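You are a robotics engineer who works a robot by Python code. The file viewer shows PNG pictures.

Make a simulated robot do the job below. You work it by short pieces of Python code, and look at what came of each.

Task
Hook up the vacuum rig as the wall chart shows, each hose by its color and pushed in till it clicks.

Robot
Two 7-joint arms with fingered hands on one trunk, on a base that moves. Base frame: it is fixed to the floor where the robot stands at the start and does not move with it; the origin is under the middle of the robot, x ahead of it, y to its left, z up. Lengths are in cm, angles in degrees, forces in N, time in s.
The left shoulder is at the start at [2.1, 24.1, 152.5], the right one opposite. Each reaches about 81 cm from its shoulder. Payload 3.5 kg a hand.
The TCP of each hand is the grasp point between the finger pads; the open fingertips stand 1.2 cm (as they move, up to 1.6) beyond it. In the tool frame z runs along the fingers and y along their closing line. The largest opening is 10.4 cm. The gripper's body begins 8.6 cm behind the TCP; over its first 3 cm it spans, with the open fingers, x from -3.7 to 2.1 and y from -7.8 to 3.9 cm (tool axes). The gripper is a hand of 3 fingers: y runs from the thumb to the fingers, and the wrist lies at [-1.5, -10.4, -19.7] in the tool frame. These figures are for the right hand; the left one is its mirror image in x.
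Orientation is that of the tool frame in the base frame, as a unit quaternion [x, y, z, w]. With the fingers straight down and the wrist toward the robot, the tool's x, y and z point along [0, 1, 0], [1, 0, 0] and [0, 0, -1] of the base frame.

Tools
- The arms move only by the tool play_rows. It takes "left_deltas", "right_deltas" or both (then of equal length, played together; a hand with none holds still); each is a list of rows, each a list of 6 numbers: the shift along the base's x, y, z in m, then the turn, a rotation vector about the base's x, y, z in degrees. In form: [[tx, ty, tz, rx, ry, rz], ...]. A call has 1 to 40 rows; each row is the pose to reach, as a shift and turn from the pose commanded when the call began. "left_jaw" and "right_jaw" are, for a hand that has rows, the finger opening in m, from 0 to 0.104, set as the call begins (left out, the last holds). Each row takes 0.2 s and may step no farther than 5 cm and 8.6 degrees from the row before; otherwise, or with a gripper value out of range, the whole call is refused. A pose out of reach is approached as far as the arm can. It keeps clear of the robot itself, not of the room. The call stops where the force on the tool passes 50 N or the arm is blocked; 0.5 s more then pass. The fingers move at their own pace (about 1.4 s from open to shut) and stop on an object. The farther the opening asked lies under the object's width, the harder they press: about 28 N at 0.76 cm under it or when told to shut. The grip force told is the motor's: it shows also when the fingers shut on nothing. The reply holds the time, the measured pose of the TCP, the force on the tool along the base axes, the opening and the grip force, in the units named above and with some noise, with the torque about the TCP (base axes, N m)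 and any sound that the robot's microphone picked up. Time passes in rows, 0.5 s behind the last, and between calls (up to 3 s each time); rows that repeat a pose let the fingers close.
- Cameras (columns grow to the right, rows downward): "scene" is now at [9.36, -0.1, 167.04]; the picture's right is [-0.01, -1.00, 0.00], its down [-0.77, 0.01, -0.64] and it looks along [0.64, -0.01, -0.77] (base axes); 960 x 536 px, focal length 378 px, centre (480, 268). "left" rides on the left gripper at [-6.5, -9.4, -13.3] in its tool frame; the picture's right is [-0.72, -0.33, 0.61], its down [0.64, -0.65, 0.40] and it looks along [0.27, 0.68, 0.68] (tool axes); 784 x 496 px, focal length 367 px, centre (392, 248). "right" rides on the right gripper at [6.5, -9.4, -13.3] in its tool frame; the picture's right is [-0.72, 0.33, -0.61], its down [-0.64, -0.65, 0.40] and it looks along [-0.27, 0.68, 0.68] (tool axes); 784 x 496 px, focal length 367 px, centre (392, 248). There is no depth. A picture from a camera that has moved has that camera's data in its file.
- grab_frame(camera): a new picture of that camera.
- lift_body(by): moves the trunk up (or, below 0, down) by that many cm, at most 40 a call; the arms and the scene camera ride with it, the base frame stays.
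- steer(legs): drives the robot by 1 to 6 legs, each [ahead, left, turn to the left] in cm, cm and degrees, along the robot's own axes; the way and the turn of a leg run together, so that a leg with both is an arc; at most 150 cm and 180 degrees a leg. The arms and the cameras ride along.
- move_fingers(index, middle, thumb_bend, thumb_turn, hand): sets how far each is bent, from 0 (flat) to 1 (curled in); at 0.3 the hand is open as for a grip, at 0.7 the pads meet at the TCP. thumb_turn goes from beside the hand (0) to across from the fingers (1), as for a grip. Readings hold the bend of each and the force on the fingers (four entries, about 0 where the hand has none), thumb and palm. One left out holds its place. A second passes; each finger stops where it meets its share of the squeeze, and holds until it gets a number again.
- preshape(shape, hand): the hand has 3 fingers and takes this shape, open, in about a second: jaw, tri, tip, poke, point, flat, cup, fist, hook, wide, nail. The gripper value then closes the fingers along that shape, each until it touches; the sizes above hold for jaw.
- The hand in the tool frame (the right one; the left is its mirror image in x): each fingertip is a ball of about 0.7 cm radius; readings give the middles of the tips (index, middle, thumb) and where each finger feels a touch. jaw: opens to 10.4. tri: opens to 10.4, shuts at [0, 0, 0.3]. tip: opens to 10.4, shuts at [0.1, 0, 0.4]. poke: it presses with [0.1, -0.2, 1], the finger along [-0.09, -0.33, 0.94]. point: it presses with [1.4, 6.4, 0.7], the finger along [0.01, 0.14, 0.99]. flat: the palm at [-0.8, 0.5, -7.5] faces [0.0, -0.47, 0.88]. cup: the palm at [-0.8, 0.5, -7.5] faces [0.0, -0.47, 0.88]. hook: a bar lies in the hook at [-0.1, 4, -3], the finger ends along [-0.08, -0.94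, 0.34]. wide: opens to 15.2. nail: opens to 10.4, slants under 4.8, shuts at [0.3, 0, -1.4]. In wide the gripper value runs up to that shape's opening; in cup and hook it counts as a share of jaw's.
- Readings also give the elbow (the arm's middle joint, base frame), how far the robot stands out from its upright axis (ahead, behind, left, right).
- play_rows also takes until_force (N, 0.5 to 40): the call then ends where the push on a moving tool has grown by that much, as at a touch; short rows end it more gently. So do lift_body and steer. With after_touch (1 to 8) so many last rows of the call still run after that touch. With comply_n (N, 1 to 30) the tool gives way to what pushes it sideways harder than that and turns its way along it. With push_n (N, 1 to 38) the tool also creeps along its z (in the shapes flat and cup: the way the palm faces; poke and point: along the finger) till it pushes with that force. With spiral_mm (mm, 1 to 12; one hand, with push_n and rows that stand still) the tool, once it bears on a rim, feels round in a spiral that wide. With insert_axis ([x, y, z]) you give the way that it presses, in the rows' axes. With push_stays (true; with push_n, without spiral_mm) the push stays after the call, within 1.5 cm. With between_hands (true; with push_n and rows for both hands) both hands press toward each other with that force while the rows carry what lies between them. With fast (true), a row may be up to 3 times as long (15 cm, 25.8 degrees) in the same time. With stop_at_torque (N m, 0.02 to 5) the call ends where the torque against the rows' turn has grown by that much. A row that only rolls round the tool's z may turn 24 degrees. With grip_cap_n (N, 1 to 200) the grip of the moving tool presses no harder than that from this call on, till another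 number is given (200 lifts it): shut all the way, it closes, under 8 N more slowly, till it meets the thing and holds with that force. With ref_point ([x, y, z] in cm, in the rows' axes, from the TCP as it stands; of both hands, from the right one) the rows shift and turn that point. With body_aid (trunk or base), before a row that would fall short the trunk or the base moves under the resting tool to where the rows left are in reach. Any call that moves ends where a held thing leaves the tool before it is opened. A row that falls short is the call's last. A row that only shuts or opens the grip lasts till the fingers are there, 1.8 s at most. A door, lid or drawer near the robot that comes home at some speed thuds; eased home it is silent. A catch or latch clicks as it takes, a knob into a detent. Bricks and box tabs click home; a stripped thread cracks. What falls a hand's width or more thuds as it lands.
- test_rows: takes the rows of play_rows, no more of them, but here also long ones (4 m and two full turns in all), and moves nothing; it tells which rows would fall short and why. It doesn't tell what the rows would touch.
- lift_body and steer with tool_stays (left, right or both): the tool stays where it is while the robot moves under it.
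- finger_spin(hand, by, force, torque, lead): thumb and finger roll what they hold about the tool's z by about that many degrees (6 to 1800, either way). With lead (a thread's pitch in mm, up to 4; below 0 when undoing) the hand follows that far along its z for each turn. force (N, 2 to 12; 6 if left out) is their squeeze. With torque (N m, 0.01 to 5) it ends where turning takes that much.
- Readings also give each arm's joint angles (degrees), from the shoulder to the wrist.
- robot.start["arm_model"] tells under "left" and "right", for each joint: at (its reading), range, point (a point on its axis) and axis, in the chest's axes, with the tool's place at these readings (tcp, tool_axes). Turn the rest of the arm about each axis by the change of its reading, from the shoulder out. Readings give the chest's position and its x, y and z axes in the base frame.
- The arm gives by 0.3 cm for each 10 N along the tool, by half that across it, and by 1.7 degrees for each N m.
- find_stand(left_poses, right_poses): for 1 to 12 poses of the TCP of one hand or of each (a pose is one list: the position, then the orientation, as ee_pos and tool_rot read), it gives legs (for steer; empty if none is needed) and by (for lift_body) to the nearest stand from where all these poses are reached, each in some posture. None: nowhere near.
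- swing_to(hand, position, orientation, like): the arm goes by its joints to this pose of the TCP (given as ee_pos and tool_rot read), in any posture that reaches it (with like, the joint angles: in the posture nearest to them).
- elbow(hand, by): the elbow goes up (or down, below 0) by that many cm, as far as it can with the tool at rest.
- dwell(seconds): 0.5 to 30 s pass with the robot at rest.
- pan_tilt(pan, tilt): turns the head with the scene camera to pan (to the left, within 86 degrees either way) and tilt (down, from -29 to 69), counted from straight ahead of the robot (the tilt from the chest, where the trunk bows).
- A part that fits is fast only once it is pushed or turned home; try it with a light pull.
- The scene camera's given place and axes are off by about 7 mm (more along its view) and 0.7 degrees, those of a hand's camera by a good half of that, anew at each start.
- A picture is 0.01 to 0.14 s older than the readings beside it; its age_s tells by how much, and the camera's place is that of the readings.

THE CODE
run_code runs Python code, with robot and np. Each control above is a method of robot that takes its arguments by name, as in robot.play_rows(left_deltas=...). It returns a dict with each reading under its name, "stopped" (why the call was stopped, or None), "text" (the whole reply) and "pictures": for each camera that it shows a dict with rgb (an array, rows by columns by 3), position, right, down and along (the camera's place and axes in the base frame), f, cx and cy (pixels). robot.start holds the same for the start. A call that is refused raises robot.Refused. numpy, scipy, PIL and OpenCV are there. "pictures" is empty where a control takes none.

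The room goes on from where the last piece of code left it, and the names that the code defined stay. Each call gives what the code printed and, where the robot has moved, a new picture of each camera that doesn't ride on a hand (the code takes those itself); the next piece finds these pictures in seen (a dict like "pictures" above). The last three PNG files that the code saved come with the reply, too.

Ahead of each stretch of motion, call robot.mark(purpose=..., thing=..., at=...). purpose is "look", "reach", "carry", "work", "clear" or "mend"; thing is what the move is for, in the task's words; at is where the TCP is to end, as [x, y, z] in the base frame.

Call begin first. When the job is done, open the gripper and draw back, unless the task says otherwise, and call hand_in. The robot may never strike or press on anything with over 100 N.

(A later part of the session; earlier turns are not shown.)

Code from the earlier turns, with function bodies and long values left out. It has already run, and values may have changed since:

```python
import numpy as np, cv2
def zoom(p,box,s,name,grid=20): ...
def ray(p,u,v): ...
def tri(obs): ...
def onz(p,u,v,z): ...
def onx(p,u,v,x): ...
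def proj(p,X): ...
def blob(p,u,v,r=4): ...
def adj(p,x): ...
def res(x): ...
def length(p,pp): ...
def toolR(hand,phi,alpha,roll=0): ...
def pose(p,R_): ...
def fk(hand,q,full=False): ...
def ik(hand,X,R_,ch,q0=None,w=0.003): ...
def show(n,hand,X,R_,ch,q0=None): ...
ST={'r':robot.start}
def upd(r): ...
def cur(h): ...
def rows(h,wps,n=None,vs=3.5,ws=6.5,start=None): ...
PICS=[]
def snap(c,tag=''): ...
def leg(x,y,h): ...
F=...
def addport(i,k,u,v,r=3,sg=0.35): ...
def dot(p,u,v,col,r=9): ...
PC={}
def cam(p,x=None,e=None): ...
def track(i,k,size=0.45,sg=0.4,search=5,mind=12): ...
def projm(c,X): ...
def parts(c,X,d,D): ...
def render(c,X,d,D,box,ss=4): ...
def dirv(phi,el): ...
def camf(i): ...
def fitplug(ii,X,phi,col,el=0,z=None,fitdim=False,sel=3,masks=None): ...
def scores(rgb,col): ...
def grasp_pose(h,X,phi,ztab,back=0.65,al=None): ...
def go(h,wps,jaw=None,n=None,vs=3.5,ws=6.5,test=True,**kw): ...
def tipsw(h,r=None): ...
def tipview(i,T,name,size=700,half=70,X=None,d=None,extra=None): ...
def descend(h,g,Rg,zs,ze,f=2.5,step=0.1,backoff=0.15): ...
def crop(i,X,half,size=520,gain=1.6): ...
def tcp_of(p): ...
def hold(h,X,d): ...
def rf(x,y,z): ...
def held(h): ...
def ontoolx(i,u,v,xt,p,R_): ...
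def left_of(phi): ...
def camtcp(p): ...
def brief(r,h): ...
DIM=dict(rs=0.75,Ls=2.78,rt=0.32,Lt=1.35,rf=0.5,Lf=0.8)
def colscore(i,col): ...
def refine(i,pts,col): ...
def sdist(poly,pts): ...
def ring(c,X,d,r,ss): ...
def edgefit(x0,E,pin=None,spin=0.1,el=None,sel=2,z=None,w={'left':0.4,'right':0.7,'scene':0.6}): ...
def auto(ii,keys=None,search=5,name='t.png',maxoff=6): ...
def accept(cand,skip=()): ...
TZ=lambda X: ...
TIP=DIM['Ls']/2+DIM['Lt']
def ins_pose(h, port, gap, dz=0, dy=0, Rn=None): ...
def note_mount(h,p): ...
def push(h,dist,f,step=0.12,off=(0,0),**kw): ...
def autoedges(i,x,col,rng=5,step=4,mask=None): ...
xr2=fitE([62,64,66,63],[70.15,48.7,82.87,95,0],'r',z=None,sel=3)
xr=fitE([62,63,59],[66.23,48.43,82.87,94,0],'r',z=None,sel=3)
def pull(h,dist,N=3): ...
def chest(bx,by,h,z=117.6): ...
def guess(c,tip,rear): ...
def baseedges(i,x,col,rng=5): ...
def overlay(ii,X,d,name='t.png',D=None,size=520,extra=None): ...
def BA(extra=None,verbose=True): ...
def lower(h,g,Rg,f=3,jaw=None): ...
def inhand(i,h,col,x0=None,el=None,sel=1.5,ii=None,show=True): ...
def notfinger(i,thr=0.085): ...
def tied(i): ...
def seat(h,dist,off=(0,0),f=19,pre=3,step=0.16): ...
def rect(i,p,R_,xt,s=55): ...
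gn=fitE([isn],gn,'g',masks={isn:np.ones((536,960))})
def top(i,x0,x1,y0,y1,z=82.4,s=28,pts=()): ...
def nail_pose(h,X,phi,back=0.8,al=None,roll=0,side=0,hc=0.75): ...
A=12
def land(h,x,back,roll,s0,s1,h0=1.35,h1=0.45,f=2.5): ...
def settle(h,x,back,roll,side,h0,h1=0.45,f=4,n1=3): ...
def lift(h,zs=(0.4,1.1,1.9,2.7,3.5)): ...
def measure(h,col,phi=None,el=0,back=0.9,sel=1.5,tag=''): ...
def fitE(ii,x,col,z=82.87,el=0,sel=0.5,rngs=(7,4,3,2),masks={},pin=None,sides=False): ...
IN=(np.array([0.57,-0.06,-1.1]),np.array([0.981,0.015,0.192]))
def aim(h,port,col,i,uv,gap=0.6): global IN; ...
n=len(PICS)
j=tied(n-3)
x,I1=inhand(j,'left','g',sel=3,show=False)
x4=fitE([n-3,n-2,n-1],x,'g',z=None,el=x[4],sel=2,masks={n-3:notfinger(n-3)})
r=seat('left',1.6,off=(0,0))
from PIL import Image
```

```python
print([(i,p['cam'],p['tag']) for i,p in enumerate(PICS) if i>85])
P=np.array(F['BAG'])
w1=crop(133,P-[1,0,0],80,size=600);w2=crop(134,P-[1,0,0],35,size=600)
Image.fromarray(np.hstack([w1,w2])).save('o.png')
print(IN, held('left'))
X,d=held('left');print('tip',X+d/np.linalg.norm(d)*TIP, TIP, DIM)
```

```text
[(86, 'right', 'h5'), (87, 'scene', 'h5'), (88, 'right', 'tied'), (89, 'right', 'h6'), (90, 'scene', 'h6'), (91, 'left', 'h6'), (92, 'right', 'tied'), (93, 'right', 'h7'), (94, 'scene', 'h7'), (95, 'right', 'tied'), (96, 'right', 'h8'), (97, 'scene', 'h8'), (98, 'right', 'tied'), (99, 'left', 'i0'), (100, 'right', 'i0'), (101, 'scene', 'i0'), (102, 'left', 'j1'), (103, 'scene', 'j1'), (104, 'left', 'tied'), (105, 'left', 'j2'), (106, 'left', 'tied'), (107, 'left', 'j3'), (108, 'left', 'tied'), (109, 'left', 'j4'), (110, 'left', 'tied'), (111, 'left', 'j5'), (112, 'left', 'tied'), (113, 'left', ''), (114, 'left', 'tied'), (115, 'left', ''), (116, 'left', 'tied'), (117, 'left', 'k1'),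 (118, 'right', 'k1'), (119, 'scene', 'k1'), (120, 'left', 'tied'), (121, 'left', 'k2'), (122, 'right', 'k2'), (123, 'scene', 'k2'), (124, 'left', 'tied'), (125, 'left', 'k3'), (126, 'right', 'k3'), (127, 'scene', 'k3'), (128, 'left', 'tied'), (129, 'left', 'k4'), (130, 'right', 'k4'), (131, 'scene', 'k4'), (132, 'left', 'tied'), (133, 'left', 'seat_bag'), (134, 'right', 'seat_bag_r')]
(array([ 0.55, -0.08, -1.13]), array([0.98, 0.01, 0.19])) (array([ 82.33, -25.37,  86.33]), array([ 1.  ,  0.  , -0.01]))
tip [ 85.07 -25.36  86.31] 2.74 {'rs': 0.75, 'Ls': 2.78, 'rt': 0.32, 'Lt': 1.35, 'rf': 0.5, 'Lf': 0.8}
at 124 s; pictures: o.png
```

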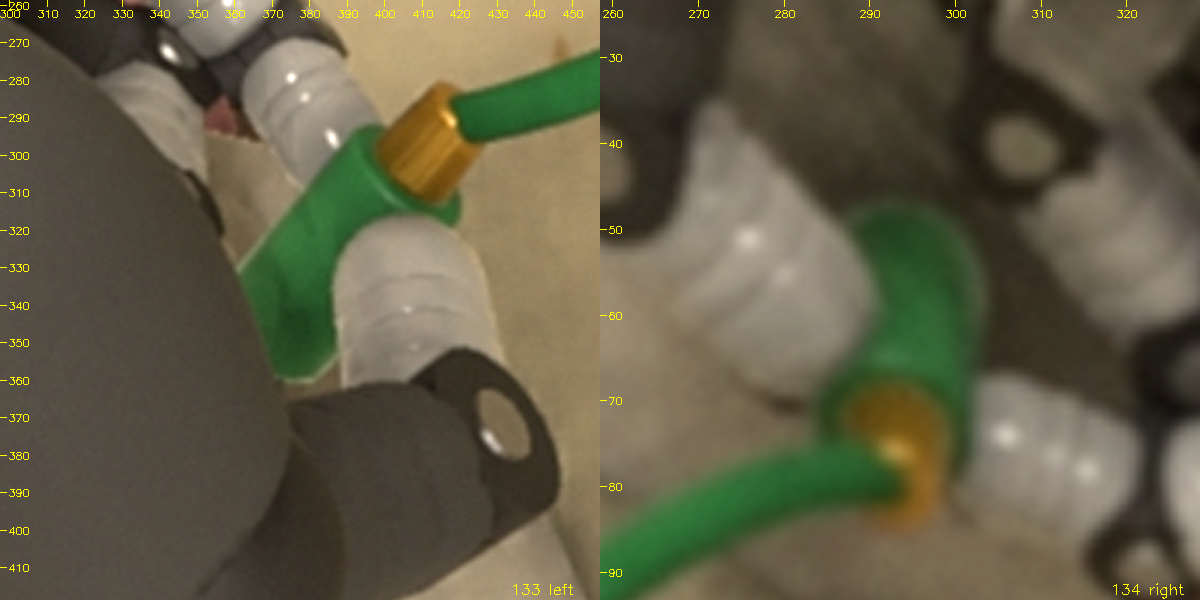

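```python
def rawcrop(i,cx,cy,half,size=500,gain=1.6):
    s=size/(2*half);M=np.array([[s,0,size/2-s*cx],[0,s,size/2-s*cy]])
    w=np.clip(cv2.warpAffine(PICS[i]['rgb'],M,(size,size),flags=cv2.INTER_CUBIC)*gain,0,255).astype(np.uint8)
    for t in range(int(cx-half)//10*10+10,int(cx+half),10): x_=int(t*s+M[0,2]);cv2.line(w,(x_,0),(x_,6),(255,255,0));cv2.putText(w,str(t),(x_-10,17),0,0.35,(255,255,0),1)
    for t in range(int(cy-half)//10*10+10,int(cy+half),10): y_=int(t*s+M[1,2]);cv2.line(w,(0,y_),(6,y_),(255,255,0));cv2.putText(w,str(t),(8,y_+4),0,0.35,(255,255,0),1)
    cv2.putText(w,f"{i} {PICS[i]['cam']}",(size-90,size-6),0,0.5,(255,255,0),1)
    return w
Image.fromarray(np.vstack([np.hstack([rawcrop(i,385,325,70) for i in (125,129,133)]),np.hstack([rawcrop(i,293,62,35,gain=2.2) for i in (126,130,134)])])).save('o.png')
p,R_=cur('left');print(p,R_.as_quat())
```

```text
[ 82.   -25.46  85.12] [ 1.    0.01  0.09 -0.  ]
at 124 s; pictures: o.png
```

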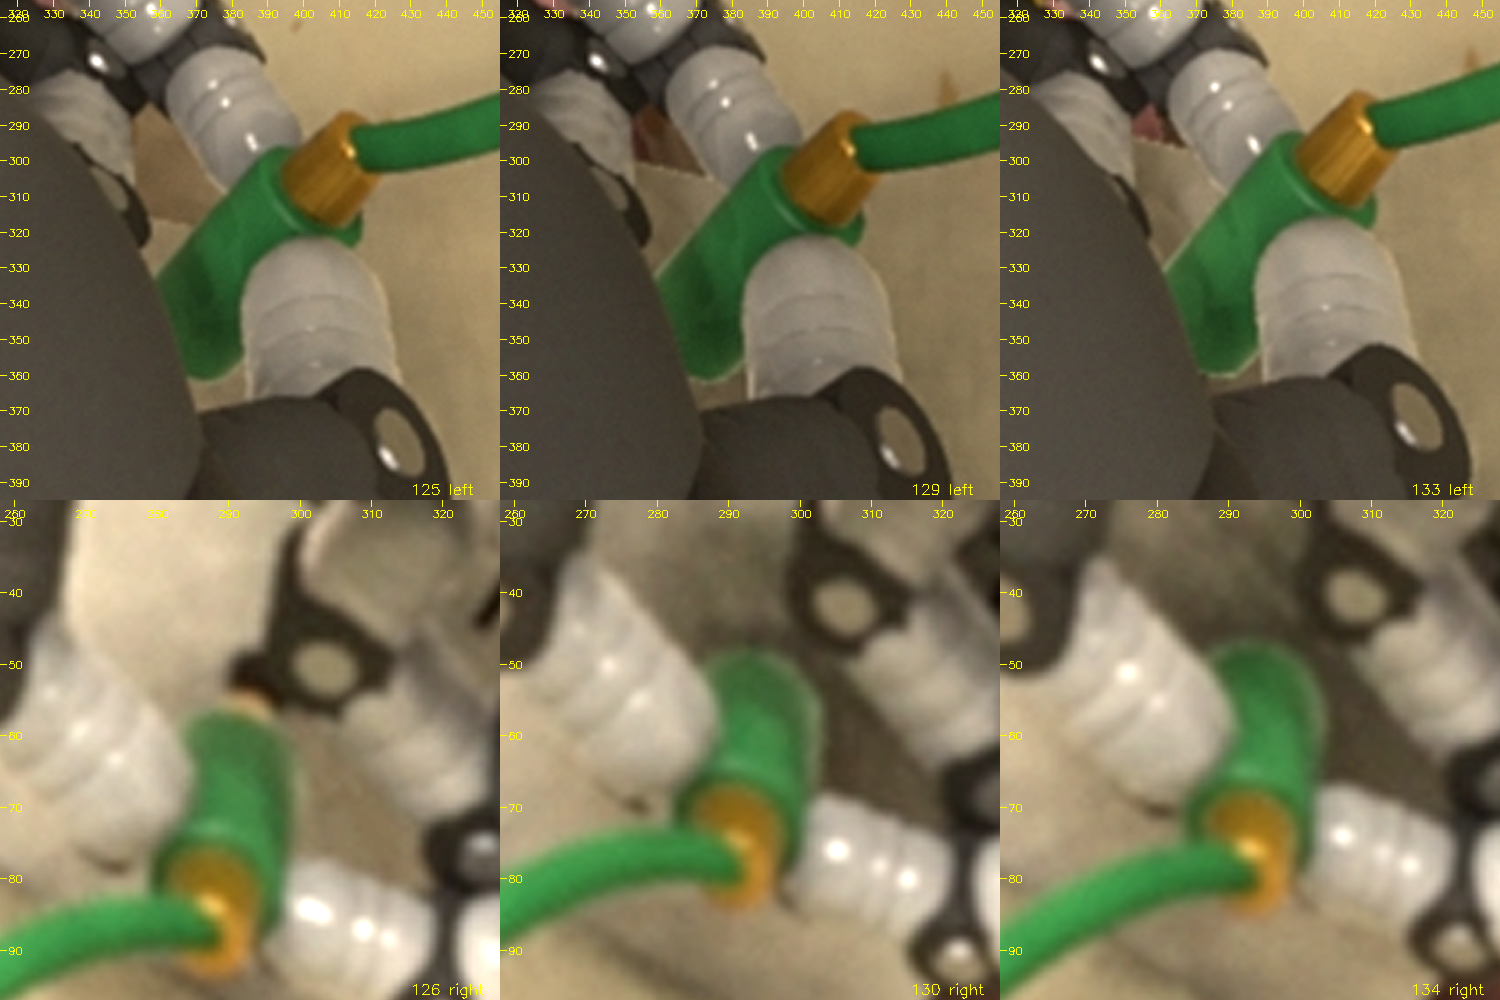

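```python
for i in (126,130,134):
    c=camf(i);print(i,c['position'],proj(c,P),proj(c,P-[1,0,0]),proj(c,P-[0,1,0]),proj(c,P-[0,0,1]))
for i in (125,129,133):
    c=camf(i);print(i,c['position'],proj(c,P),proj(c,P-[1,0,0]))
Image.fromarray(np.vstack([np.hstack([rawcrop(i,293,62,90,gain=2.0,size=600) for i in (130,134)]),np.hstack([rawcrop(i,385,300,140,gain=1.6,size=600) for i in (129,133)])])).save('o.png')
print(ST.keys())
```

```text
126 [ 49.32 -19.48 103.35] [294.32  51.72] [293.29  57.25] [304.17  58.69] [288.95  60.38]
130 [ 49.32 -19.48 103.35] [294.37  51.78] [293.34  57.31] [304.22  58.75] [289.01  60.43]
134 [ 49.35 -19.46 103.35] [294.56  52.7 ] [293.53  58.24] [304.4   59.66] [289.19  61.34]
125 [ 70.82 -16.21  97.17] [338.58 370.88] [349.88 359.09]
129 [ 72.06 -16.32  97.25] [355.36 358.23] [367.38 345.77]
133 [ 73.   -16.47  97.22] [364.78 351.78] [377.47 338.59]
dict_keys(['r'])
at 124 s; pictures: o.png
```

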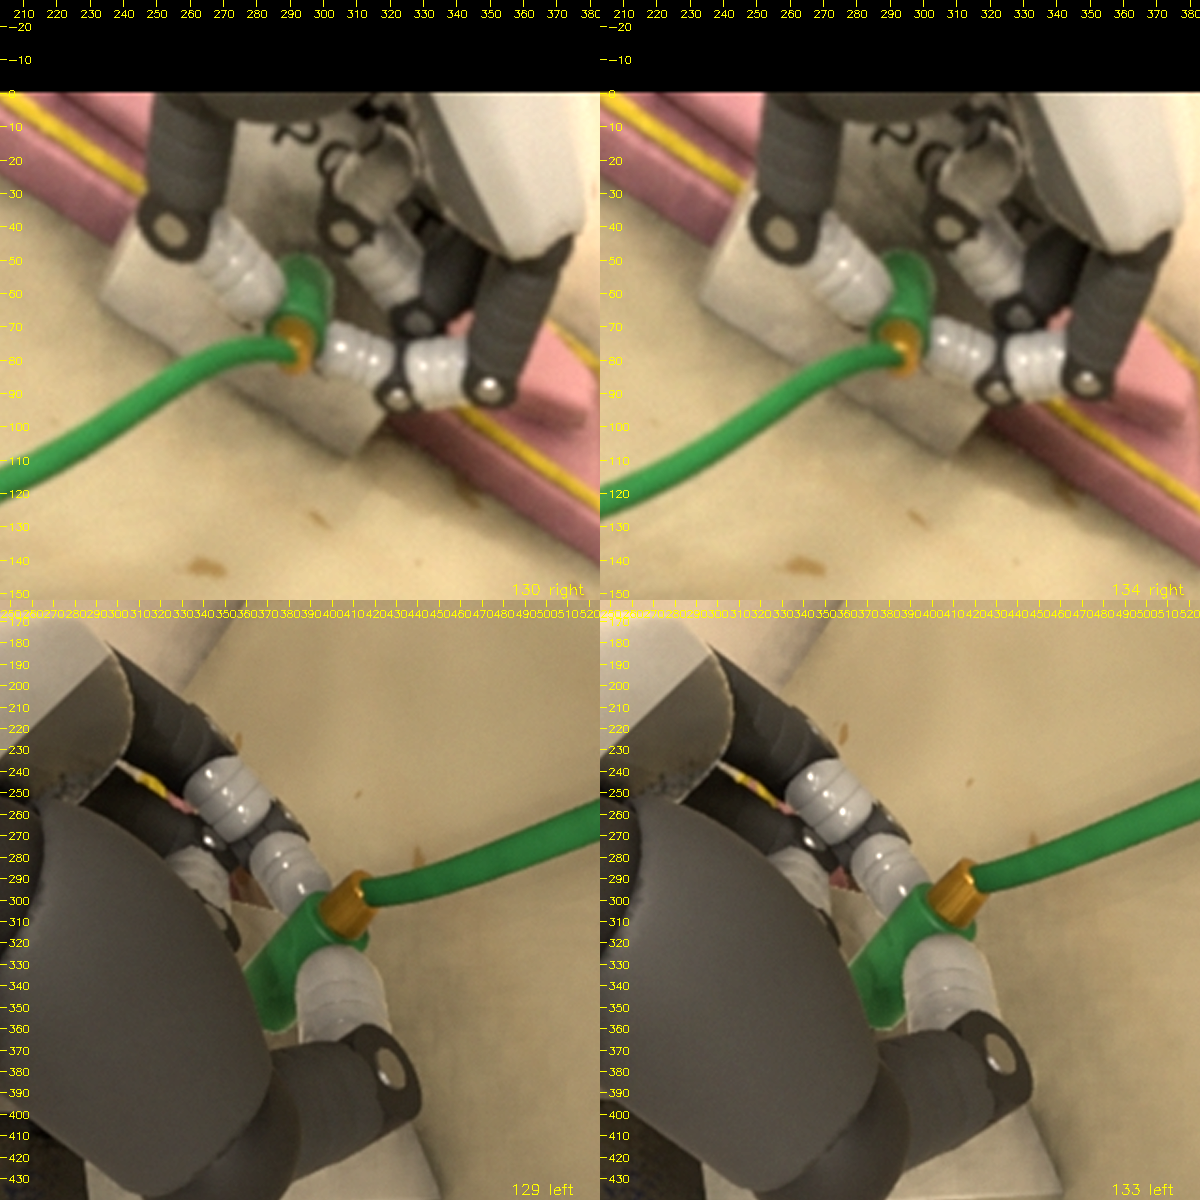

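```python
IN0=IN
j=tied(133);x,I=inhand(j,'left','g',sel=4);print(x,I,IN)
d=dirv(*x[3:5]);print('tip',x[:3]+d*TIP,'front',x[:3]+d*1.39)
x2=fitE([133],x,'g',z=None,el=x[4],sel=4,masks={133:notfinger(j)},sides=True) if False else None
```

```text
camera minus tied (tool) [ 0.07  0.02 -0.09] [-0.05  0.   -0.04]
fit [ 82.05 -25.33  86.34   5.15   1.66] sd [0.06 0.05 0.06 1.02 1.21] chi2 3.4 32 [(135, 'sleeve', 18), (135, 'base', 7)]
pin off axis (tool) [-0.01 -0.09  0.02] pin behind middle 0.69
[ 82.05 -25.33  86.34   5.15   1.66] (array([ 0.28, -0.13, -1.19]), array([ 0.98, -0.07,  0.16])) (array([ 0.55, -0.08, -1.13]), array([0.98, 0.01, 0.19]))
tip [ 84.78 -25.09  86.42] front [ 83.43 -25.21  86.38]
at 124 s; pictures: o.png
```

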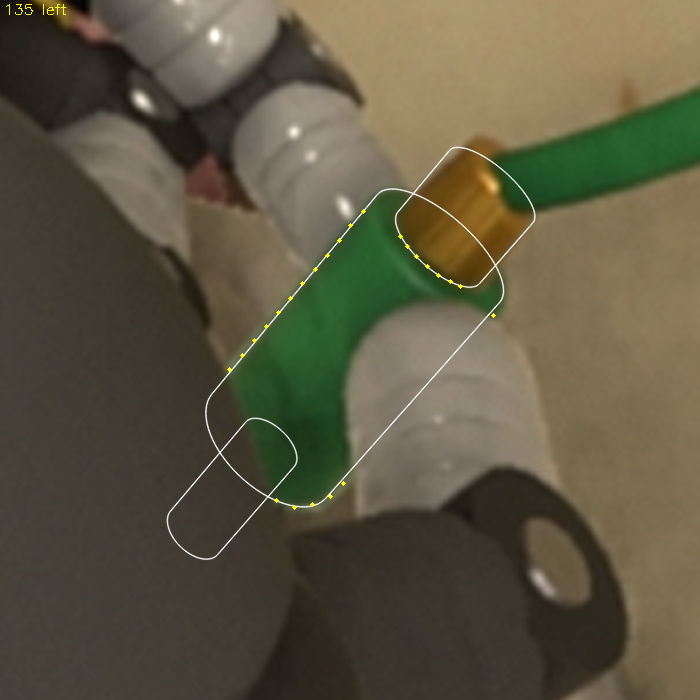

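```python
r=seat('left',0.7,off=(0.2,0.08),f=10,pre=2,step=0.14)
print([l for l in r['text'].split('\n') if 'heard' in l or 'sound' in l])
a=snap('left','seat_bag2');j=tied(len(PICS)-1);x,I=inhand(j,'left','g',sel=4);d=dirv(*x[3:5]);print('tip',x[:3]+d*TIP,'front',x[:3]+d*1.39)
```

```text
t 126.0 stopped None
   left ee_pos [82.42, -25.3, 85.17]
   left tool_rot [0.996, 0.007, 0.093, -0.001]
   left ft_force [-19.0, -1.3, 0.0]
   left moment [0.02, -0.17, -0.07]
   left grip_width 0.97
   left grasp_force 24.0
   left finger forces [24.5, 0.1, 0.0, 0.1, 25.6, 0.0]
   left fingertips [[-0.38, 1.14, -1.28], [0.93, -0.15, -5.8], [-0.44, -1.21, -1.56]]
   left touch [[-0.11, 0.6, -1.13], None, [-0.37, -0.64, -1.42]]
   left joint angles [93.1, 11.8, -107.5, 56.6, 102.1, -33.5, -27.2]
   left elbow [68.4, 9.02, 113.39]
   robot x, y, heading: [23.12, -0.22, -25.5]
   chest position: [27.79, -2.46, 117.53]
   heard: snap
['heard: snap']
camera minus tied (tool) [ 0.06  0.02 -0.19] [-0.07  0.03 -0.08]
fit [ 82.44 -25.25  86.37   0.1   -0.67] sd [0.1  0.07 0.08 3.39 3.63] chi2 1.6 27 [(137, 'sleeve', 13), (137, 'base', 7)]
pin off axis (tool) [ 0.   -0.03  0.  ] pin behind middle 0.49
tip [ 85.18 -25.25  86.34] front [ 83.83 -25.25  86.36]
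at 126 s; pictures: scene, o.png
```

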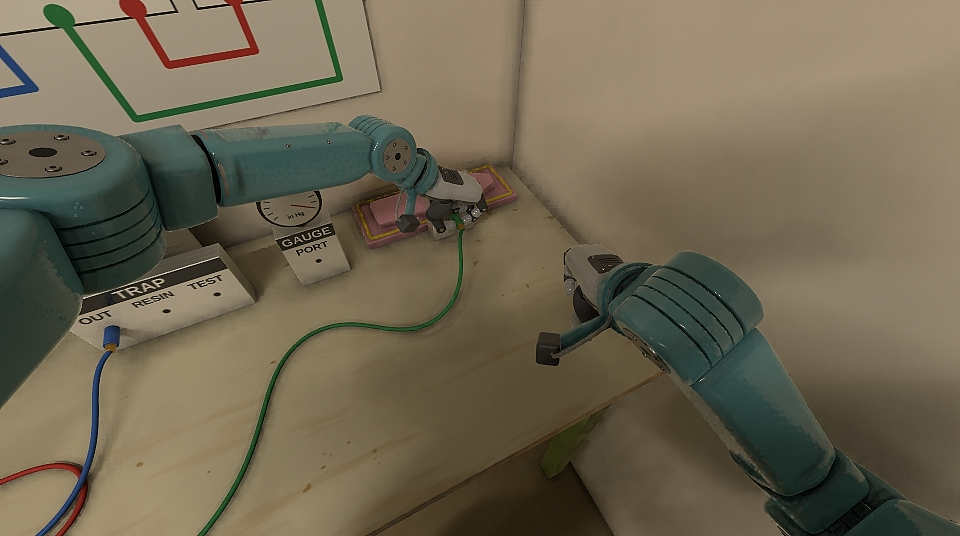

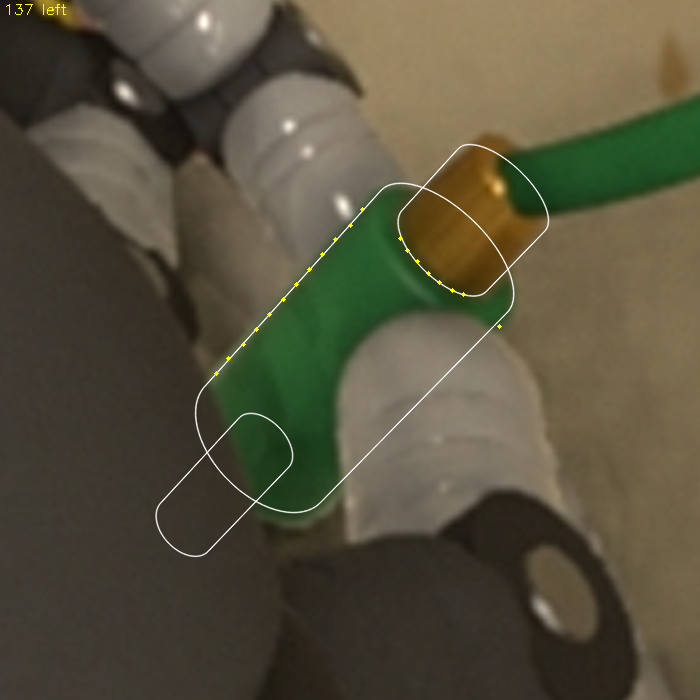

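```python
r=pull('left',1.15,N=4)
```

```text
pull [82.25, -25.22, 85.35] [-1.7, -3.7, -2.2] [25.0, 0.1, 0.1, 0.0, 21.5, 0.0] None ['left_mean force: [-1.16, -3.91, -2.08]', 'right_mean force: [0.05, -0.39, 0.15]']
at 128 s; pictures: scene
```

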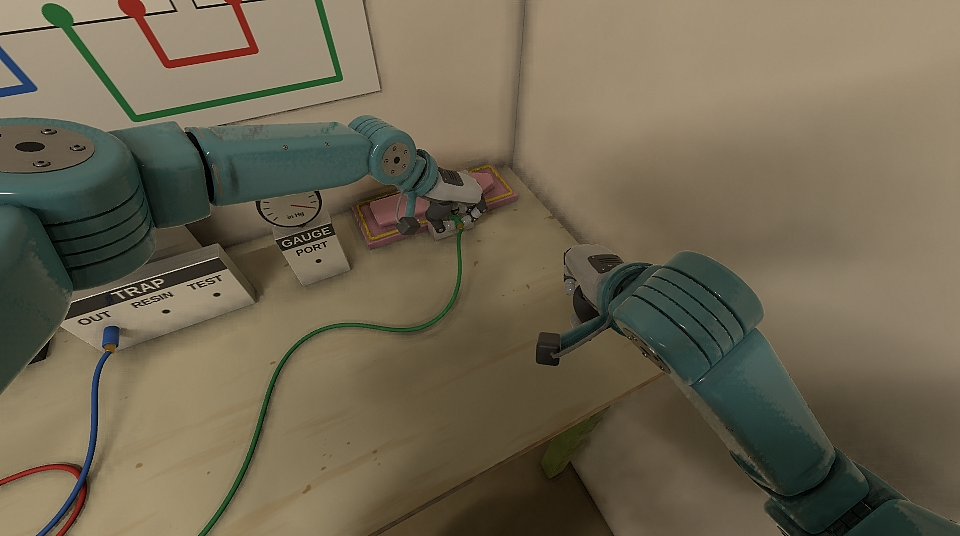

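```python
rr=[[-0.0035*min(k,2)/2,-0.001*min(k,2)/2,-0.0006*min(k,2)/2,0,0,0] for k in range(1,5)]
r=upd(robot.play_rows(left_deltas=rr));print(r['left_ee_pos'],r['left_mean force'],r['left_finger forces'],r['stopped'])
a=snap('left','pull_bag');b=snap('right','pull_bag_r');s=snap('scene','pull_bag_s');print(len(PICS))
Image.fromarray(np.hstack([rawcrop(136,385,325,70),rawcrop(len(PICS)-3,385,325,70),rawcrop(len(PICS)-2,293,62,35,gain=2.2)])).save('o.png')
```

```text
[82.18, -25.17, 85.34] [3.26, -3.7, -2.16] [24.8, 0.1, 0.0, 0.0, 21.0, 0.0] None
141
at 129 s; pictures: scene, o.png
```

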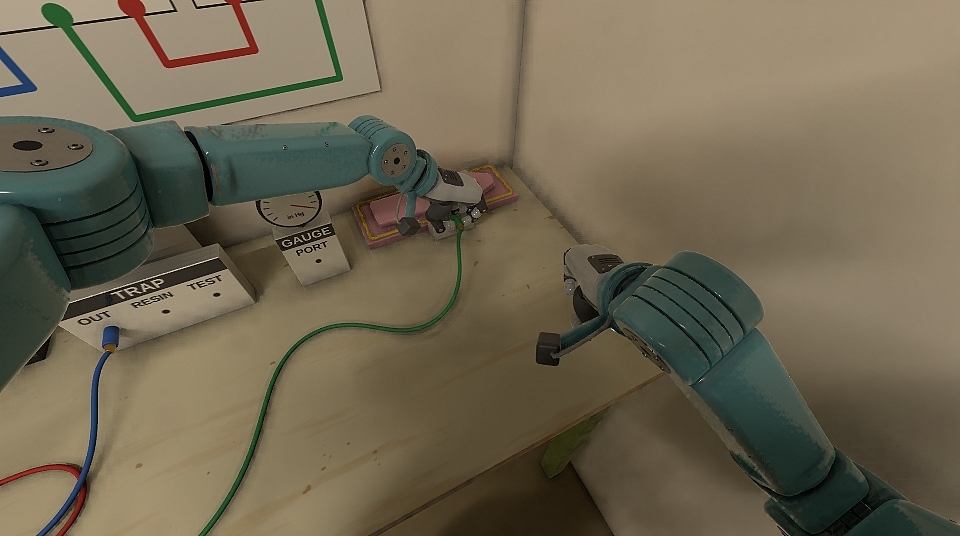

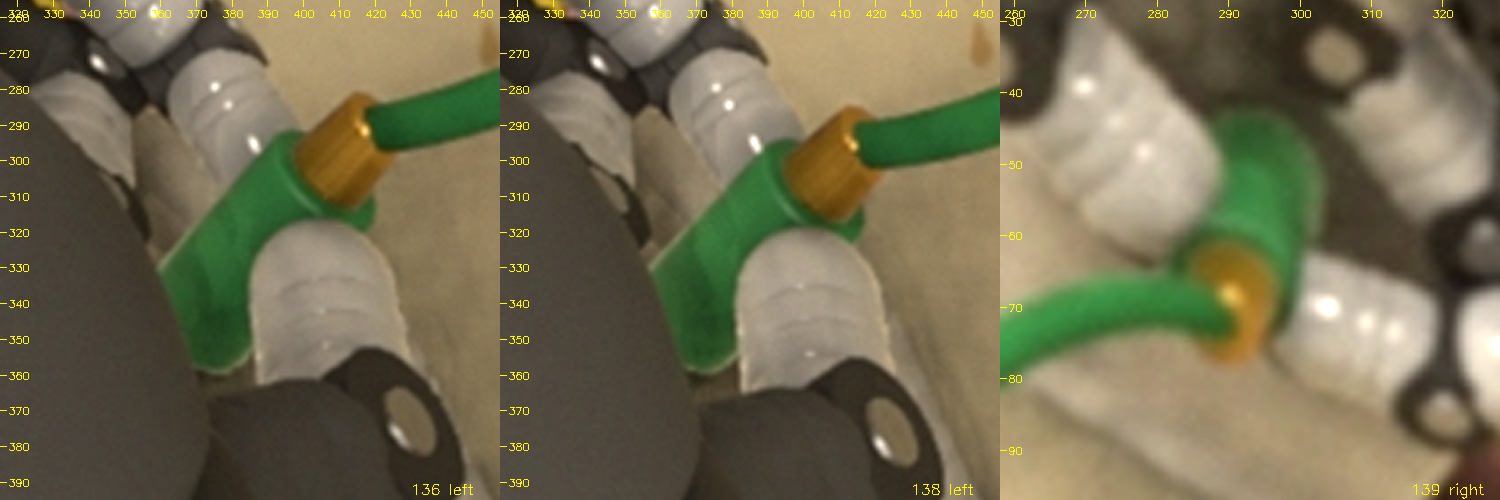

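```python
robot.mark(purpose='look',thing='other plug of the green hose',at=[float(v) for v in cur('left')[0]])
r=upd(robot.pan_tilt(pan=50,tilt=55));print(r['left_ft_force'])
s=snap('scene','m0');print(len(PICS)-1)
```

```text
[3.9, -4.5, -1.6]
141
at 130 s; pictures: scene
```

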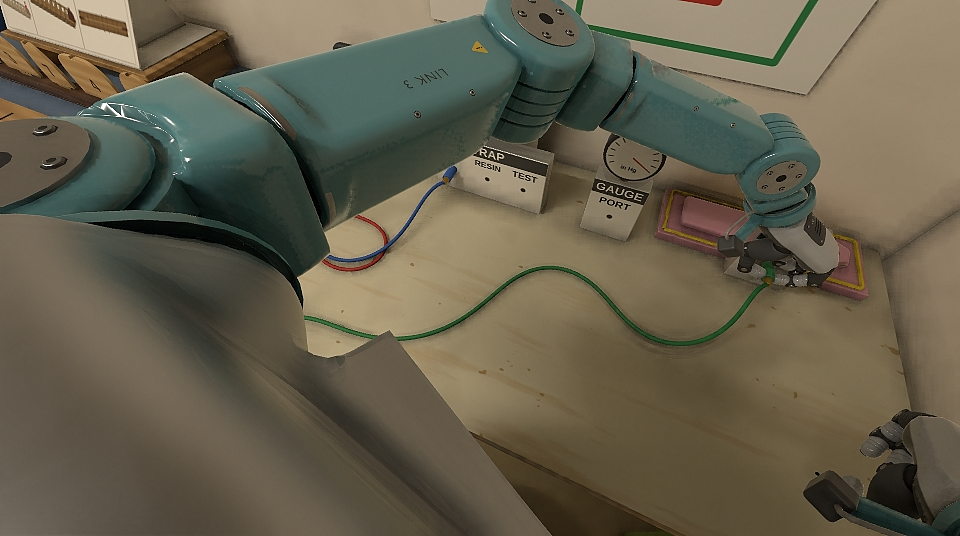

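```python
c=camf(141)
pts=[(768,286),(745,310),(715,335),(680,343),(645,333),(620,312),(590,283),(550,267),(515,278),(480,307),(440,330),(400,338),(360,334),(330,324),(306,318)]
W=np.array([onz(c,u,v,82.4) for u,v in pts]);print(W.round(1));print(np.linalg.norm(np.diff(W,axis=0),axis=1).sum())
print('old green near',gn,proj(c,gn[:3]))
print(xr,xr2)
```

```text
[[ 83.9 -27.5  82.4]
 [ 78.  -24.5  82.4]
 [ 72.1 -20.9  82.4]
 [ 68.8 -16.6  82.4]
 [ 68.3 -12.   82.4]
 [ 70.2  -8.1  82.4]
 [ 73.3  -2.9  82.4]
 [ 73.6   3.6  82.4]
 [ 69.4   7.8  82.4]
 [ 62.5  10.6  82.4]
 [ 56.9  14.1  82.4]
 [ 53.5  18.6  82.4]
 [ 51.7  23.9  82.4]
 [ 51.3  28.7  82.4]
 [ 50.6  32.4  82.4]]
80.18789092258486
old green near [ 54.03  38.24  82.87 117.74  -0.01] [288.63 283.48]
[66.13 48.45 82.83 88.24  0.37] [70.05 48.82 82.84 94.21  0.65]
at 130 s; pictures: none, as the robot has not moved
```

```python
q0=np.array(ST['r']['left_joint angles'])
for st in [(22.5,22,0),(20,22,0),(19,20,0),(20,18,0),(20,20,-5)]:
    ch=chest(*st);print(st)
    for nm,X,phi in [('g 54,38,118',(54,38,82.87),118),('g 52,37,90',(52,37,82.87),90),('g 50.5,36,75',(50.5,36,82.87),75)]:
        g,Rg=nail_pose('left',X,phi,back=0.85);show(nm,'left',g,Rg,ch,q0)
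    for port in ('RESIN','TEST','GAUGE'):
        g,Rg=ins_pose('left',port,-2.0);show(port,'left',g,Rg,ch,q0)
print([(j['range']) for j in robot.start['arm_model']['left']['joints']] if 'joints' in robot.start['arm_model']['left'] else robot.start['arm_model']['left'])
```

```text
(22.5, 22, 0)
g 54,38,118  [  87.   20. -121.  135.   47. -112.  145.] err 0.01 elbow [ 58.  54. 110.] wrist [ 46.  31. 101.]
g 52,37,90   [  79.   25. -121.  141.   23. -112.  117.] err 1.44 elbow [ 56.  57. 106.] wrist [ 42.  33. 100.]
g 50.5,36,75 [  58.   33. -106.  141.    2. -109.   85.] err 3.17 elbow [50. 60. 99.] wrist [41. 33. 99.]
RESIN        [ 88.   8. -97.  54. 110. -45. -58.] err 0.00 elbow [ 60.  47. 111.] wrist [ 80.  29. 105.]
TEST         [ 87.  -6. -96.  38. 111. -46. -60.] err 0.01 elbow [ 59.  40. 111.] wrist [ 80.  23. 105.]
GAUGE        [ 84. -20. -90.  32.  96. -40. -49.] err 5.75 elbow [ 56.  33. 110.] wrist [ 75.  13. 105.]
(20, 22, 0)
g 54,38,118  [  85.   24. -116.  131.   44. -112.  137.] err 0.01 elbow [ 55.  56. 109.] wrist [ 46.  31. 101.]
g 52,37,90   [  67.   34. -106.  141.   14. -112.  100.] err 0.23 elbow [ 50.  61. 103.] wrist [ 42.  34. 101.]
g 50.5,36,75 [  61.   36. -104.  141.    6. -104.   83.] err 2.01 elbow [ 47.  62. 101.] wrist [ 41.  34. 100.]
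RESIN        [ 87.   1. -93.  39. 114. -50. -67.] err 0.01 elbow [ 57.  44. 111.] wrist [ 80.  29. 105.]
TEST         [ 86. -18. -90.  12. 116. -53. -76.] err 0.50 elbow [ 54.  34. 111.] wrist [ 79.  23. 105.]
GAUGE        [ 84. -20. -90.  29.  99. -39. -53.] err 7.24 elbow [ 54.  33. 110.] wrist [ 74.  14. 105.]
(19, 20, 0)
g 54,38,118  [  82.   30. -113.  132.   39. -112.  131.] err 0.01 elbow [ 52.  57. 108.] wrist [ 46.  31. 101.]
g 52,37,90   [  63.   40. -101.  141.   12. -108.   93.] err 0.50 elbow [ 46.  61. 102.] wrist [ 42.  34. 101.]
g 50.5,36,75 [  62.   42. -103.  141.    7.  -99.   82.] err 2.28 elbow [ 46.  62. 102.] wrist [ 41.  35. 100.]
RESIN        [ 86.   2. -92.  36. 115. -52. -72.] err 0.01 elbow [ 56.  42. 111.] wrist [ 80.  29. 105.]
TEST         [ 86. -16. -90.  12. 117. -54. -79.] err 0.61 elbow [ 54.  33. 111.] wrist [ 79.  23. 105.]
GAUGE        [ 84. -20. -90.  26. 102. -41. -57.] err 6.72 elbow [ 53.  31. 110.] wrist [ 74.  13. 105.]
(20, 18, 0)
g 54,38,118  [  82.   34. -114.  136.   37. -112.  130.] err 0.01 elbow [ 52.  57. 109.] wrist [ 46.  31. 101.]
g 52,37,90   [  64.   43. -103.  141.   11. -106.   94.] err 1.78 elbow [ 47.  61. 103.] wrist [ 43.  33. 100.]
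g 50.5,36,75 [  62.   45. -106.  141.    5.  -96.   82.] err 3.51 elbow [ 45.  62. 103.] wrist [42. 34. 99.]
RESIN        [ 87.   9. -93.  47. 114. -49. -68.] err 0.00 elbow [ 57.  44. 111.] wrist [ 80.  29. 105.]
TEST         [ 86.  -5. -92.  31. 114. -51. -69.] err 0.01 elbow [ 56.  37. 111.] wrist [ 80.  23. 105.]
GAUGE        [ 84. -20. -90.  24. 104. -43. -59.] err 4.99 elbow [ 54.  29. 111.] wrist [ 75.  12. 105.]
(20, 20, -5)
g 54,38,118  [  85.   33. -119.  137.   42. -112.  140.] err 0.01 elbow [ 56.  55. 110.] wrist [ 46.  31. 101.]
g 52,37,90   [  62.   41. -104.  141.   11. -112.   99.] err 2.43 elbow [ 50.  59. 102.] wrist [ 43.  32. 100.]
g 50.5,36,75 [  60.   43. -107.  141.    3. -103.   87.] err 4.14 elbow [ 49.  60. 102.] wrist [42. 33. 98.]
RESIN        [ 88.  16. -96.  56. 112. -45. -60.] err 0.00 elbow [ 59.  47. 112.] wrist [ 80.  29. 105.]
TEST         [ 87.   4. -95.  44. 112. -46. -60.] err 0.00 elbow [ 59.  40. 111.] wrist [ 80.  23. 105.]
GAUGE        [ 85. -20. -90.  19. 106. -43. -60.] err 3.93 elbow [ 55.  28. 111.] wrist [ 76.  11. 105.]
{'at': [12.0, 12.07, -12.81, 123.25, 5.19, -95.88, 17.31], 'range': [[-66.0, 170.0], [-23.0, 147.0], [-147.0, 147.0], [2.0, 144.0], [-164.0, 164.0], [-115.0, 115.0], [-172.0, 172.0]], 'point': [[2.0, 17.35, 0.0], [2.0, 24.05, 0.0], [3.84, 25.94, -8.65], [10.9, 29.74, -28.4], [19.09, 27.26, -24.6], [32.23, 21.66, -12.18], [35.56, 21.66, -16.56]], 'axis': [[0.0, -1.0, 0.0], [0.9781, 0.0, 0.2079], [-0.2033, -0.2091, 0.9565], [-0.1744, -0.9536, -0.2455], [-0.6942, 0.2959, -0.6561], [-0.2369, -0.9547, -0.18], [-0.605, 0.0, 0.7962]], 'slides': [False, False, False, False, False, False, False], 'tcp': [42.76, 20.15, -31.86], 'tool_axes': [[0.0, 1.0, 0.0], [1.0, 0.0, 0.004], [0.004, 0.0, -1.0]]}
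at 130 s; pictures: none, as the robot has not moved
```

```python
for st in [(15,20,0),(13,18,0),(13,10,0),(12,12,0),(13,12,8),(11,8,0)]:
    ch=chest(*st);print(st)
    for nm,X,phi in [('g 54,38,118',(54,38,82.87),118),('g 52,37,90',(52,37,82.87),90),('g 50.5,36,75',(50.5,36,82.87),75)]:
        g,Rg=nail_pose('left',X,phi,back=0.85);show(nm,'left',g,Rg,ch,q0)
st=(20.5,8,-8);ch=chest(*st);print(st)
for port in ('RESIN','TEST','GAUGE'):
    g,Rg=ins_pose('left',port,-2.0);show(port,'left',g,Rg,ch,q0)
for nm,x_ in (('red near',xr),('red far',xr2)):
    g,Rg=nail_pose('left',x_[:3],x_[3],back=0.85);show(nm,'left',g,Rg,ch,q0)
```

```text
(15, 20, 0)
g 54,38,118  [  77.   33. -103.  125.   35. -111.  118.] err 0.01 elbow [ 47.  58. 107.] wrist [ 46.  31. 101.]
g 52,37,90   [  68.   41. -100.  136.   17. -102.   91.] err 0.01 elbow [ 43.  62. 104.] wrist [ 42.  34. 101.]
g 50.5,36,75 [ 64.  46. -99. 141.  11. -93.  78.] err 0.01 elbow [ 41.  64. 104.] wrist [ 40.  36. 101.]
(13, 18, 0)
g 54,38,118  [  79.   36. -104.  124.   35. -106.  115.] err 0.01 elbow [ 45.  58. 108.] wrist [ 46.  31. 101.]
g 52,37,90   [ 70.  46. -99. 134.  18. -96.  88.] err 0.01 elbow [ 40.  62. 106.] wrist [ 42.  34. 101.]
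g 50.5,36,75 [ 66.  50. -98. 139.  13. -87.  75.] err 0.01 elbow [ 38.  63. 106.] wrist [ 40.  36. 101.]
(13, 10, 0)
g 54,38,118  [  78.   53. -103.  128.   30.  -98.  106.] err 0.01 elbow [ 39.  56. 109.] wrist [ 46.  31. 101.]
g 52,37,90   [  71.   64. -101.  137.   16.  -82.   83.] err 0.01 elbow [ 34.  60. 109.] wrist [ 42.  34. 101.]
g 50.5,36,75 [  69.   69. -102.  140.   12.  -71.   71.] err 0.01 elbow [ 32.  61. 110.] wrist [ 40.  36. 101.]
(12, 12, 0)
g 54,38,118  [  79.   48. -103.  125.   32.  -99.  108.] err 0.01 elbow [ 40.  57. 109.] wrist [ 46.  31. 101.]
g 52,37,90   [  72.   59. -100.  135.   17.  -85.   83.] err 0.01 elbow [ 35.  60. 109.] wrist [ 42.  34. 101.]
g 50.5,36,75 [ 69.  64. -99. 139.  13. -74.  71.] err 0.01 elbow [ 33.  62. 109.] wrist [ 40.  36. 101.]
(13, 12, 8)
g 54,38,118  [  80.   38. -103.  120.   32.  -99.  104.] err 0.01 elbow [ 38.  56. 108.] wrist [ 46.  31. 101.]
g 52,37,90   [ 72.  49. -98. 130.  19. -85.  78.] err 0.01 elbow [ 33.  60. 107.] wrist [ 42.  34. 101.]
g 50.5,36,75 [ 68.  54. -96. 134.  17. -75.  65.] err 0.01 elbow [ 31.  62. 107.] wrist [ 40.  36. 101.]
(11, 8, 0)
g 54,38,118  [  80.   55. -103.  124.   30.  -93.  103.] err 0.01 elbow [ 37.  55. 110.] wrist [ 46.  31. 101.]
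g 52,37,90   [  74.   66. -101.  133.   18.  -76.   80.] err 0.01 elbow [ 32.  58. 111.] wrist [ 42.  34. 101.]
g 50.5,36,75 [  72.   71. -101.  136.   15.  -65.   68.] err 0.01 elbow [ 29.  60. 111.] wrist [ 40.  36. 101.]
(20.5, 8, -8)
RESIN        [ 88.  40. -95.  72. 115. -46. -67.] err 0.00 elbow [ 58.  44. 112.] wrist [ 80.  29. 105.]
TEST         [ 89.  32. -97.  69. 112. -43. -60.] err 0.00 elbow [ 59.  40. 112.] wrist [ 80.  23. 105.]
GAUGE        [ 88.   7. -97.  48. 110. -43. -54.] err 0.00 elbow [ 61.  27. 112.] wrist [ 80.   8. 105.]
red near     [  90.   92. -117.  122.   24.  -48.   66.] err 0.01 elbow [ 37.  61. 116.] wrist [ 56.  46. 101.]
red far      [  86.   85. -109.  115.   28.  -51.   69.] err 0.01 elbow [ 40.  60. 115.] wrist [ 60.  45. 101.]
at 130 s; pictures: none, as the robot has not moved
```

```python
p,R_=cur('left');T=rf(43,19,95);Rt=toolR('left',75-25.5,A)
wps=[(p+[-1.4,0.0,2.8],R_),(p+[-5.5,4,8.5],toolR('left',8,A)),(T,Rt)]
rr=[[0.002,0,0,0,0,0]]*3+rows('left',wps)
print(len(rr),robot.test_rows(left_deltas=rr)['text'][:300])
robot.mark(purpose='clear',thing='green hose plug in BAG PORT',at=[float(v) for v in T])
r=upd(robot.play_rows(left_deltas=rr,left_jaw=0.026));brief(r,'left')
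assert r['stopped'] is None
robot.mark(purpose='reach',thing='second plug of the green hose',at=[56.0,32.0,95.0])
r=upd(robot.steer(legs=[leg(13,13,0)]));brief(r,'left')
r=upd(robot.pan_tilt(pan=15,tilt=50))
s=snap('scene','m1');a=snap('left','m1');b=snap('right','m1');print(len(PICS)-3)
Image.fromarray(np.hstack([a['rgb'],b['rgb']])).save('o.png')
```

```text
17 every row is in reach
left fingertips at the last pose, as now bent (base frame): [[70.3, -2.3, 96.2], [69.4, -1.2, 101.0], [68.5, -0.8, 96.5]]
t 134.6 stopped None
   left ee_pos [69.82, -1.08, 95.12]
   left tool_rot [0.904, 0.416, 0.093, -0.045]
   left ft_force [-0.1, -0.2, 0.4]
   left moment [-0.01, 0.04, -0.02]
   left grip_width 2.63
   left grasp_force 0.1
   left finger forces [0.0, 0.0, 0.0, 0.0, 0.0, 0.2]
   left fingertips [[-0.15, 1.98, -1.4], [0.85, -0.43, -4.67], [-0.24, -2.05, -1.46]]
   left joint angles [123.6, 48.2, -123.3, 140.3, 48.9, -71.6, 82.3]
   left elbow [67.29, 28.88, 124.81]
   robot x, y, heading: [22.97, -0.05, -25.1]
   chest position: [28.0, -2.64, 117.54]
t 136.6 stopped None
   left ee_pos [55.36, 32.15, 95.27]
   left tool_rot [0.789, 0.605, 0.081, -0.064]
   left ft_force [0.1, -0.1, 0.8]
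   left moment [0.0, 0.0, -0.02]
   left grip_width 2.63
   left grasp_force 0.0
   left finger forces [0.0, 0.0, 0.0, 0.1, 0.0, 0.0]
   left fingertips [[-0.15, 1.98, -1.4], [0.85, -0.43, -4.67], [-0.24, -2.05, -1.46]]
   left joint angles [123.6, 48.4, -123.4, 140.3, 48.9, -71.5, 82.2]
   left elbow [40.59, 58.21, 124.74]
   robot x, y, heading: [12.7, 12.91, 0.5]
   chest position: [18.32, 12.89, 117.55]
142
at 138 s; pictures: scene, o.png
```

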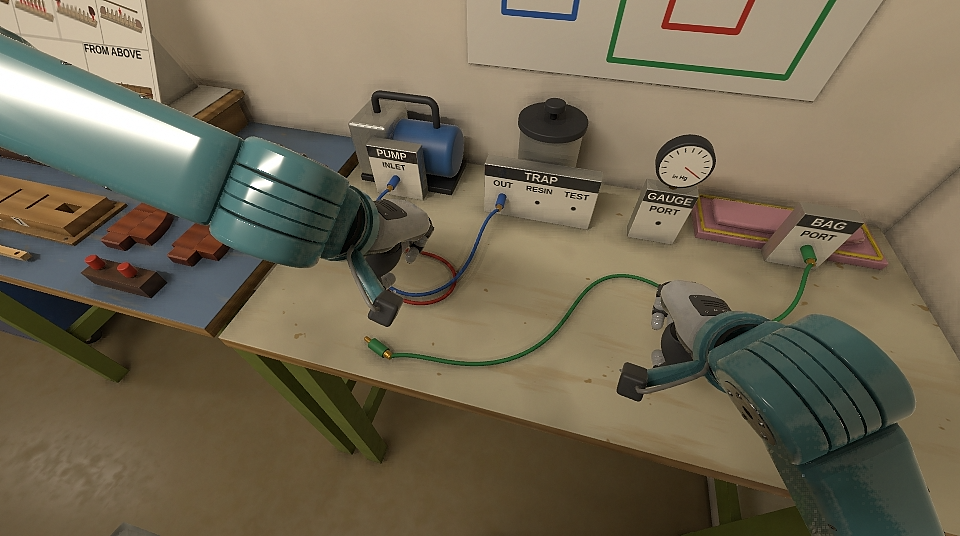

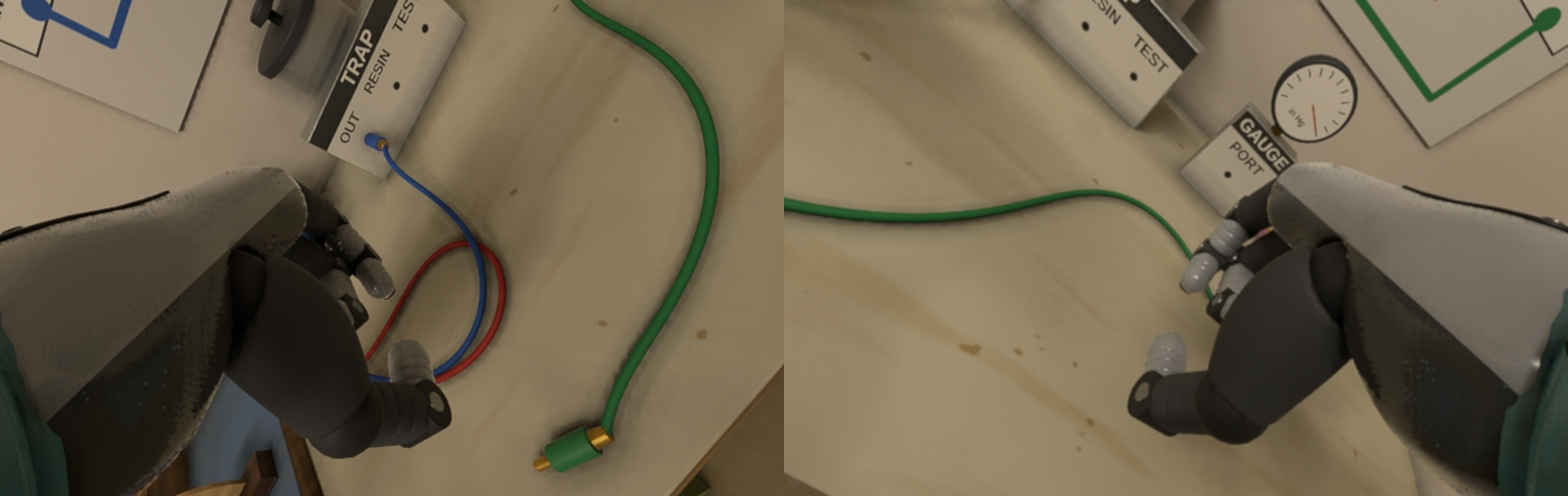

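```python
x0=guess(camf(143),(535,465),(607,433));print(x0)
print(guess(camf(142),(365,338),(391,355)))
```

```text
[50.66 35.47 82.87 68.62  0.  ]
[50.87 35.62 82.87 72.33  0.  ]
at 138 s; pictures: none, as the robot has not moved
```

```python
xg=fitE([143],x0,'g');xs=fitE([142],x0,'g');xg2=fitE([142,143],xg,'g')
overlay([143,142],xg[:3],dirv(xg[3],0),'o.png',size=600)
g,Rg=nail_pose('left',xg[:3],xg[3],back=0.85,hc=4.5);print(g,Rg.as_quat())
g1,_=nail_pose('left',xg[:3],xg[3],back=0.85,hc=0.5)
rr=rows('left',[(g,Rg),(g1,Rg)]);print(robot.test_rows(left_deltas=rr)['text'])
```

```text
fit [50.62 35.46 82.87 69.14 -0.15] sd [0.02 0.02 0.05 0.75 0.48] chi2 3.6 49 [(143, 'sleeve', 37), (143, 'base', 7)]
fit [50.76 35.64 82.87 68.71 -0.02] sd [0.06 0.06 0.05 3.15 0.5 ] chi2 0.5 27 [(142, 'sleeve', 15), (142, 'base', 7)]
fit [50.62 35.46 82.89 68.85 -0.18] sd [0.02 0.02 0.05 0.73 0.48] chi2 21.4 68 [(142, 'sleeve', 14), (142, 'base', 5), (143, 'sleeve', 37), (143, 'base', 7)]
[50.56 35.18 85.29] [ 0.82  0.56  0.09 -0.06]
left hand would fall short: row 2, 3, 4 (row 2: joint 4 at its end (1 is at the shoulder); short by 1.0 cm and 1.0 degrees; another posture of the arm reaches the last pose; with body_aid the robot looks for a place from which the rows are in reach)
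left fingertips at the last pose, as now bent (base frame): [[52.3, 34.1, 82.4], [50.2, 35.3, 85.9], [48.5, 35.5, 82.5]]
at 138 s; pictures: scene, o.png
```

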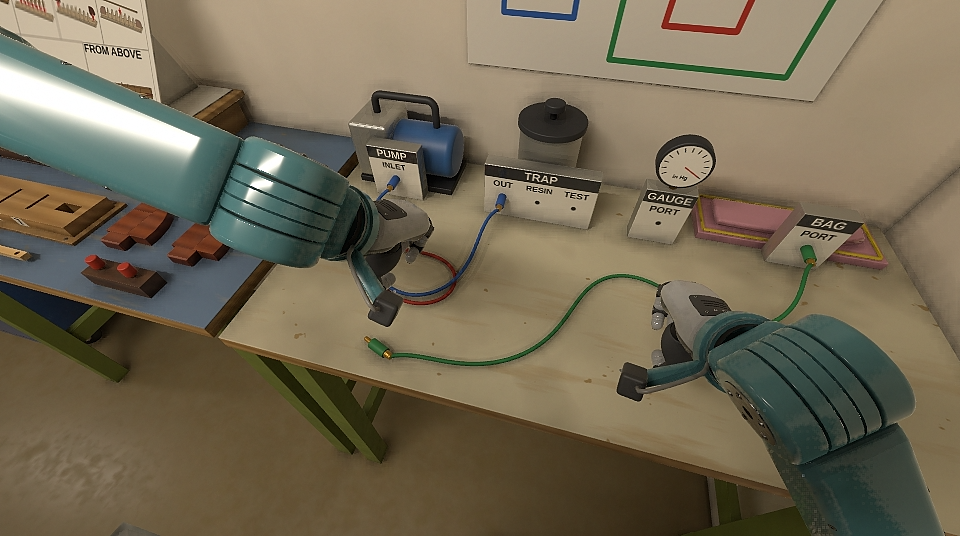

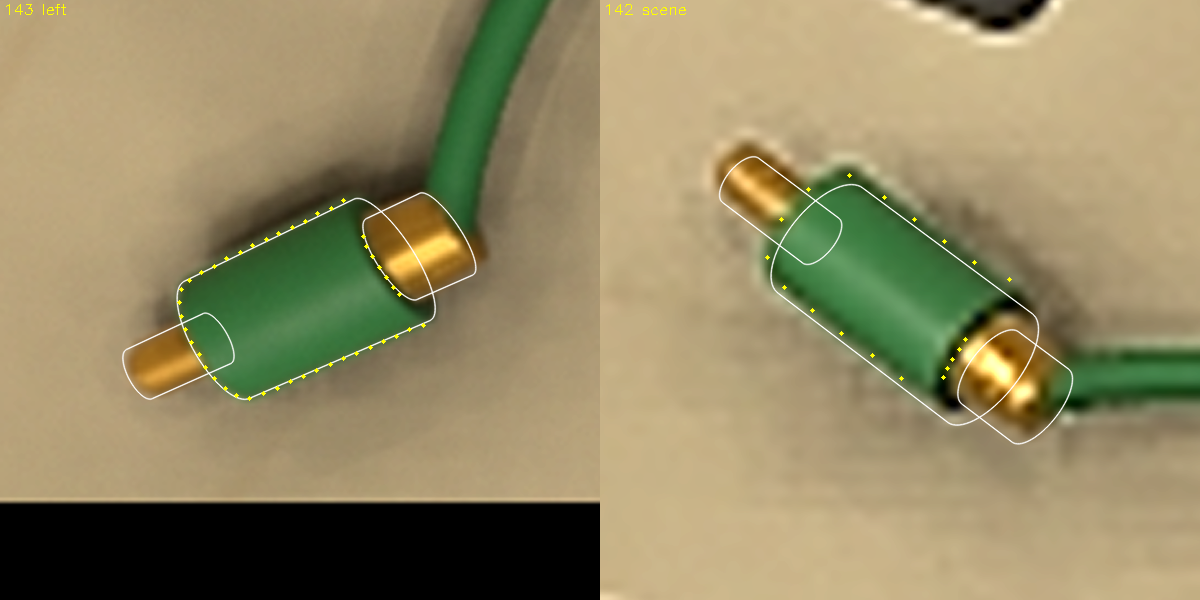

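```python
g,Rg=nail_pose('left',xg[:3],xg[3],back=0.85,hc=3.6)
p,R_=cur('left')
for mid in [(54.5,33.5,89.5),(54.5,34,88.5),(54.5,34.5,87.5)]:
    wps=[(np.array(mid),toolR('left',72,A)),(g,Rg)]
    t=robot.test_rows(left_deltas=rows('left',wps+[(g1,Rg)]))['text'];print(mid,t[:200])
print(g)
```

```text
(54.5, 33.5, 89.5) every row is in reach
left fingertips at the last pose, as now bent (base frame): [[52.3, 34.1, 82.4], [50.2, 35.3, 85.9], [48.5, 35.5, 82.5]]
(54.5, 34, 88.5) every row is in reach
left fingertips at the last pose, as now bent (base frame): [[52.3, 34.1, 82.4], [50.2, 35.3, 85.9], [48.5, 35.5, 82.5]]
(54.5, 34.5, 87.5) every row is in reach
left fingertips at the last pose, as now bent (base frame): [[52.3, 34.1, 82.4], [50.2, 35.3, 85.9], [48.5, 35.5, 82.5]]
[50.56 35.18 84.39]
at 138 s; pictures: scene
```

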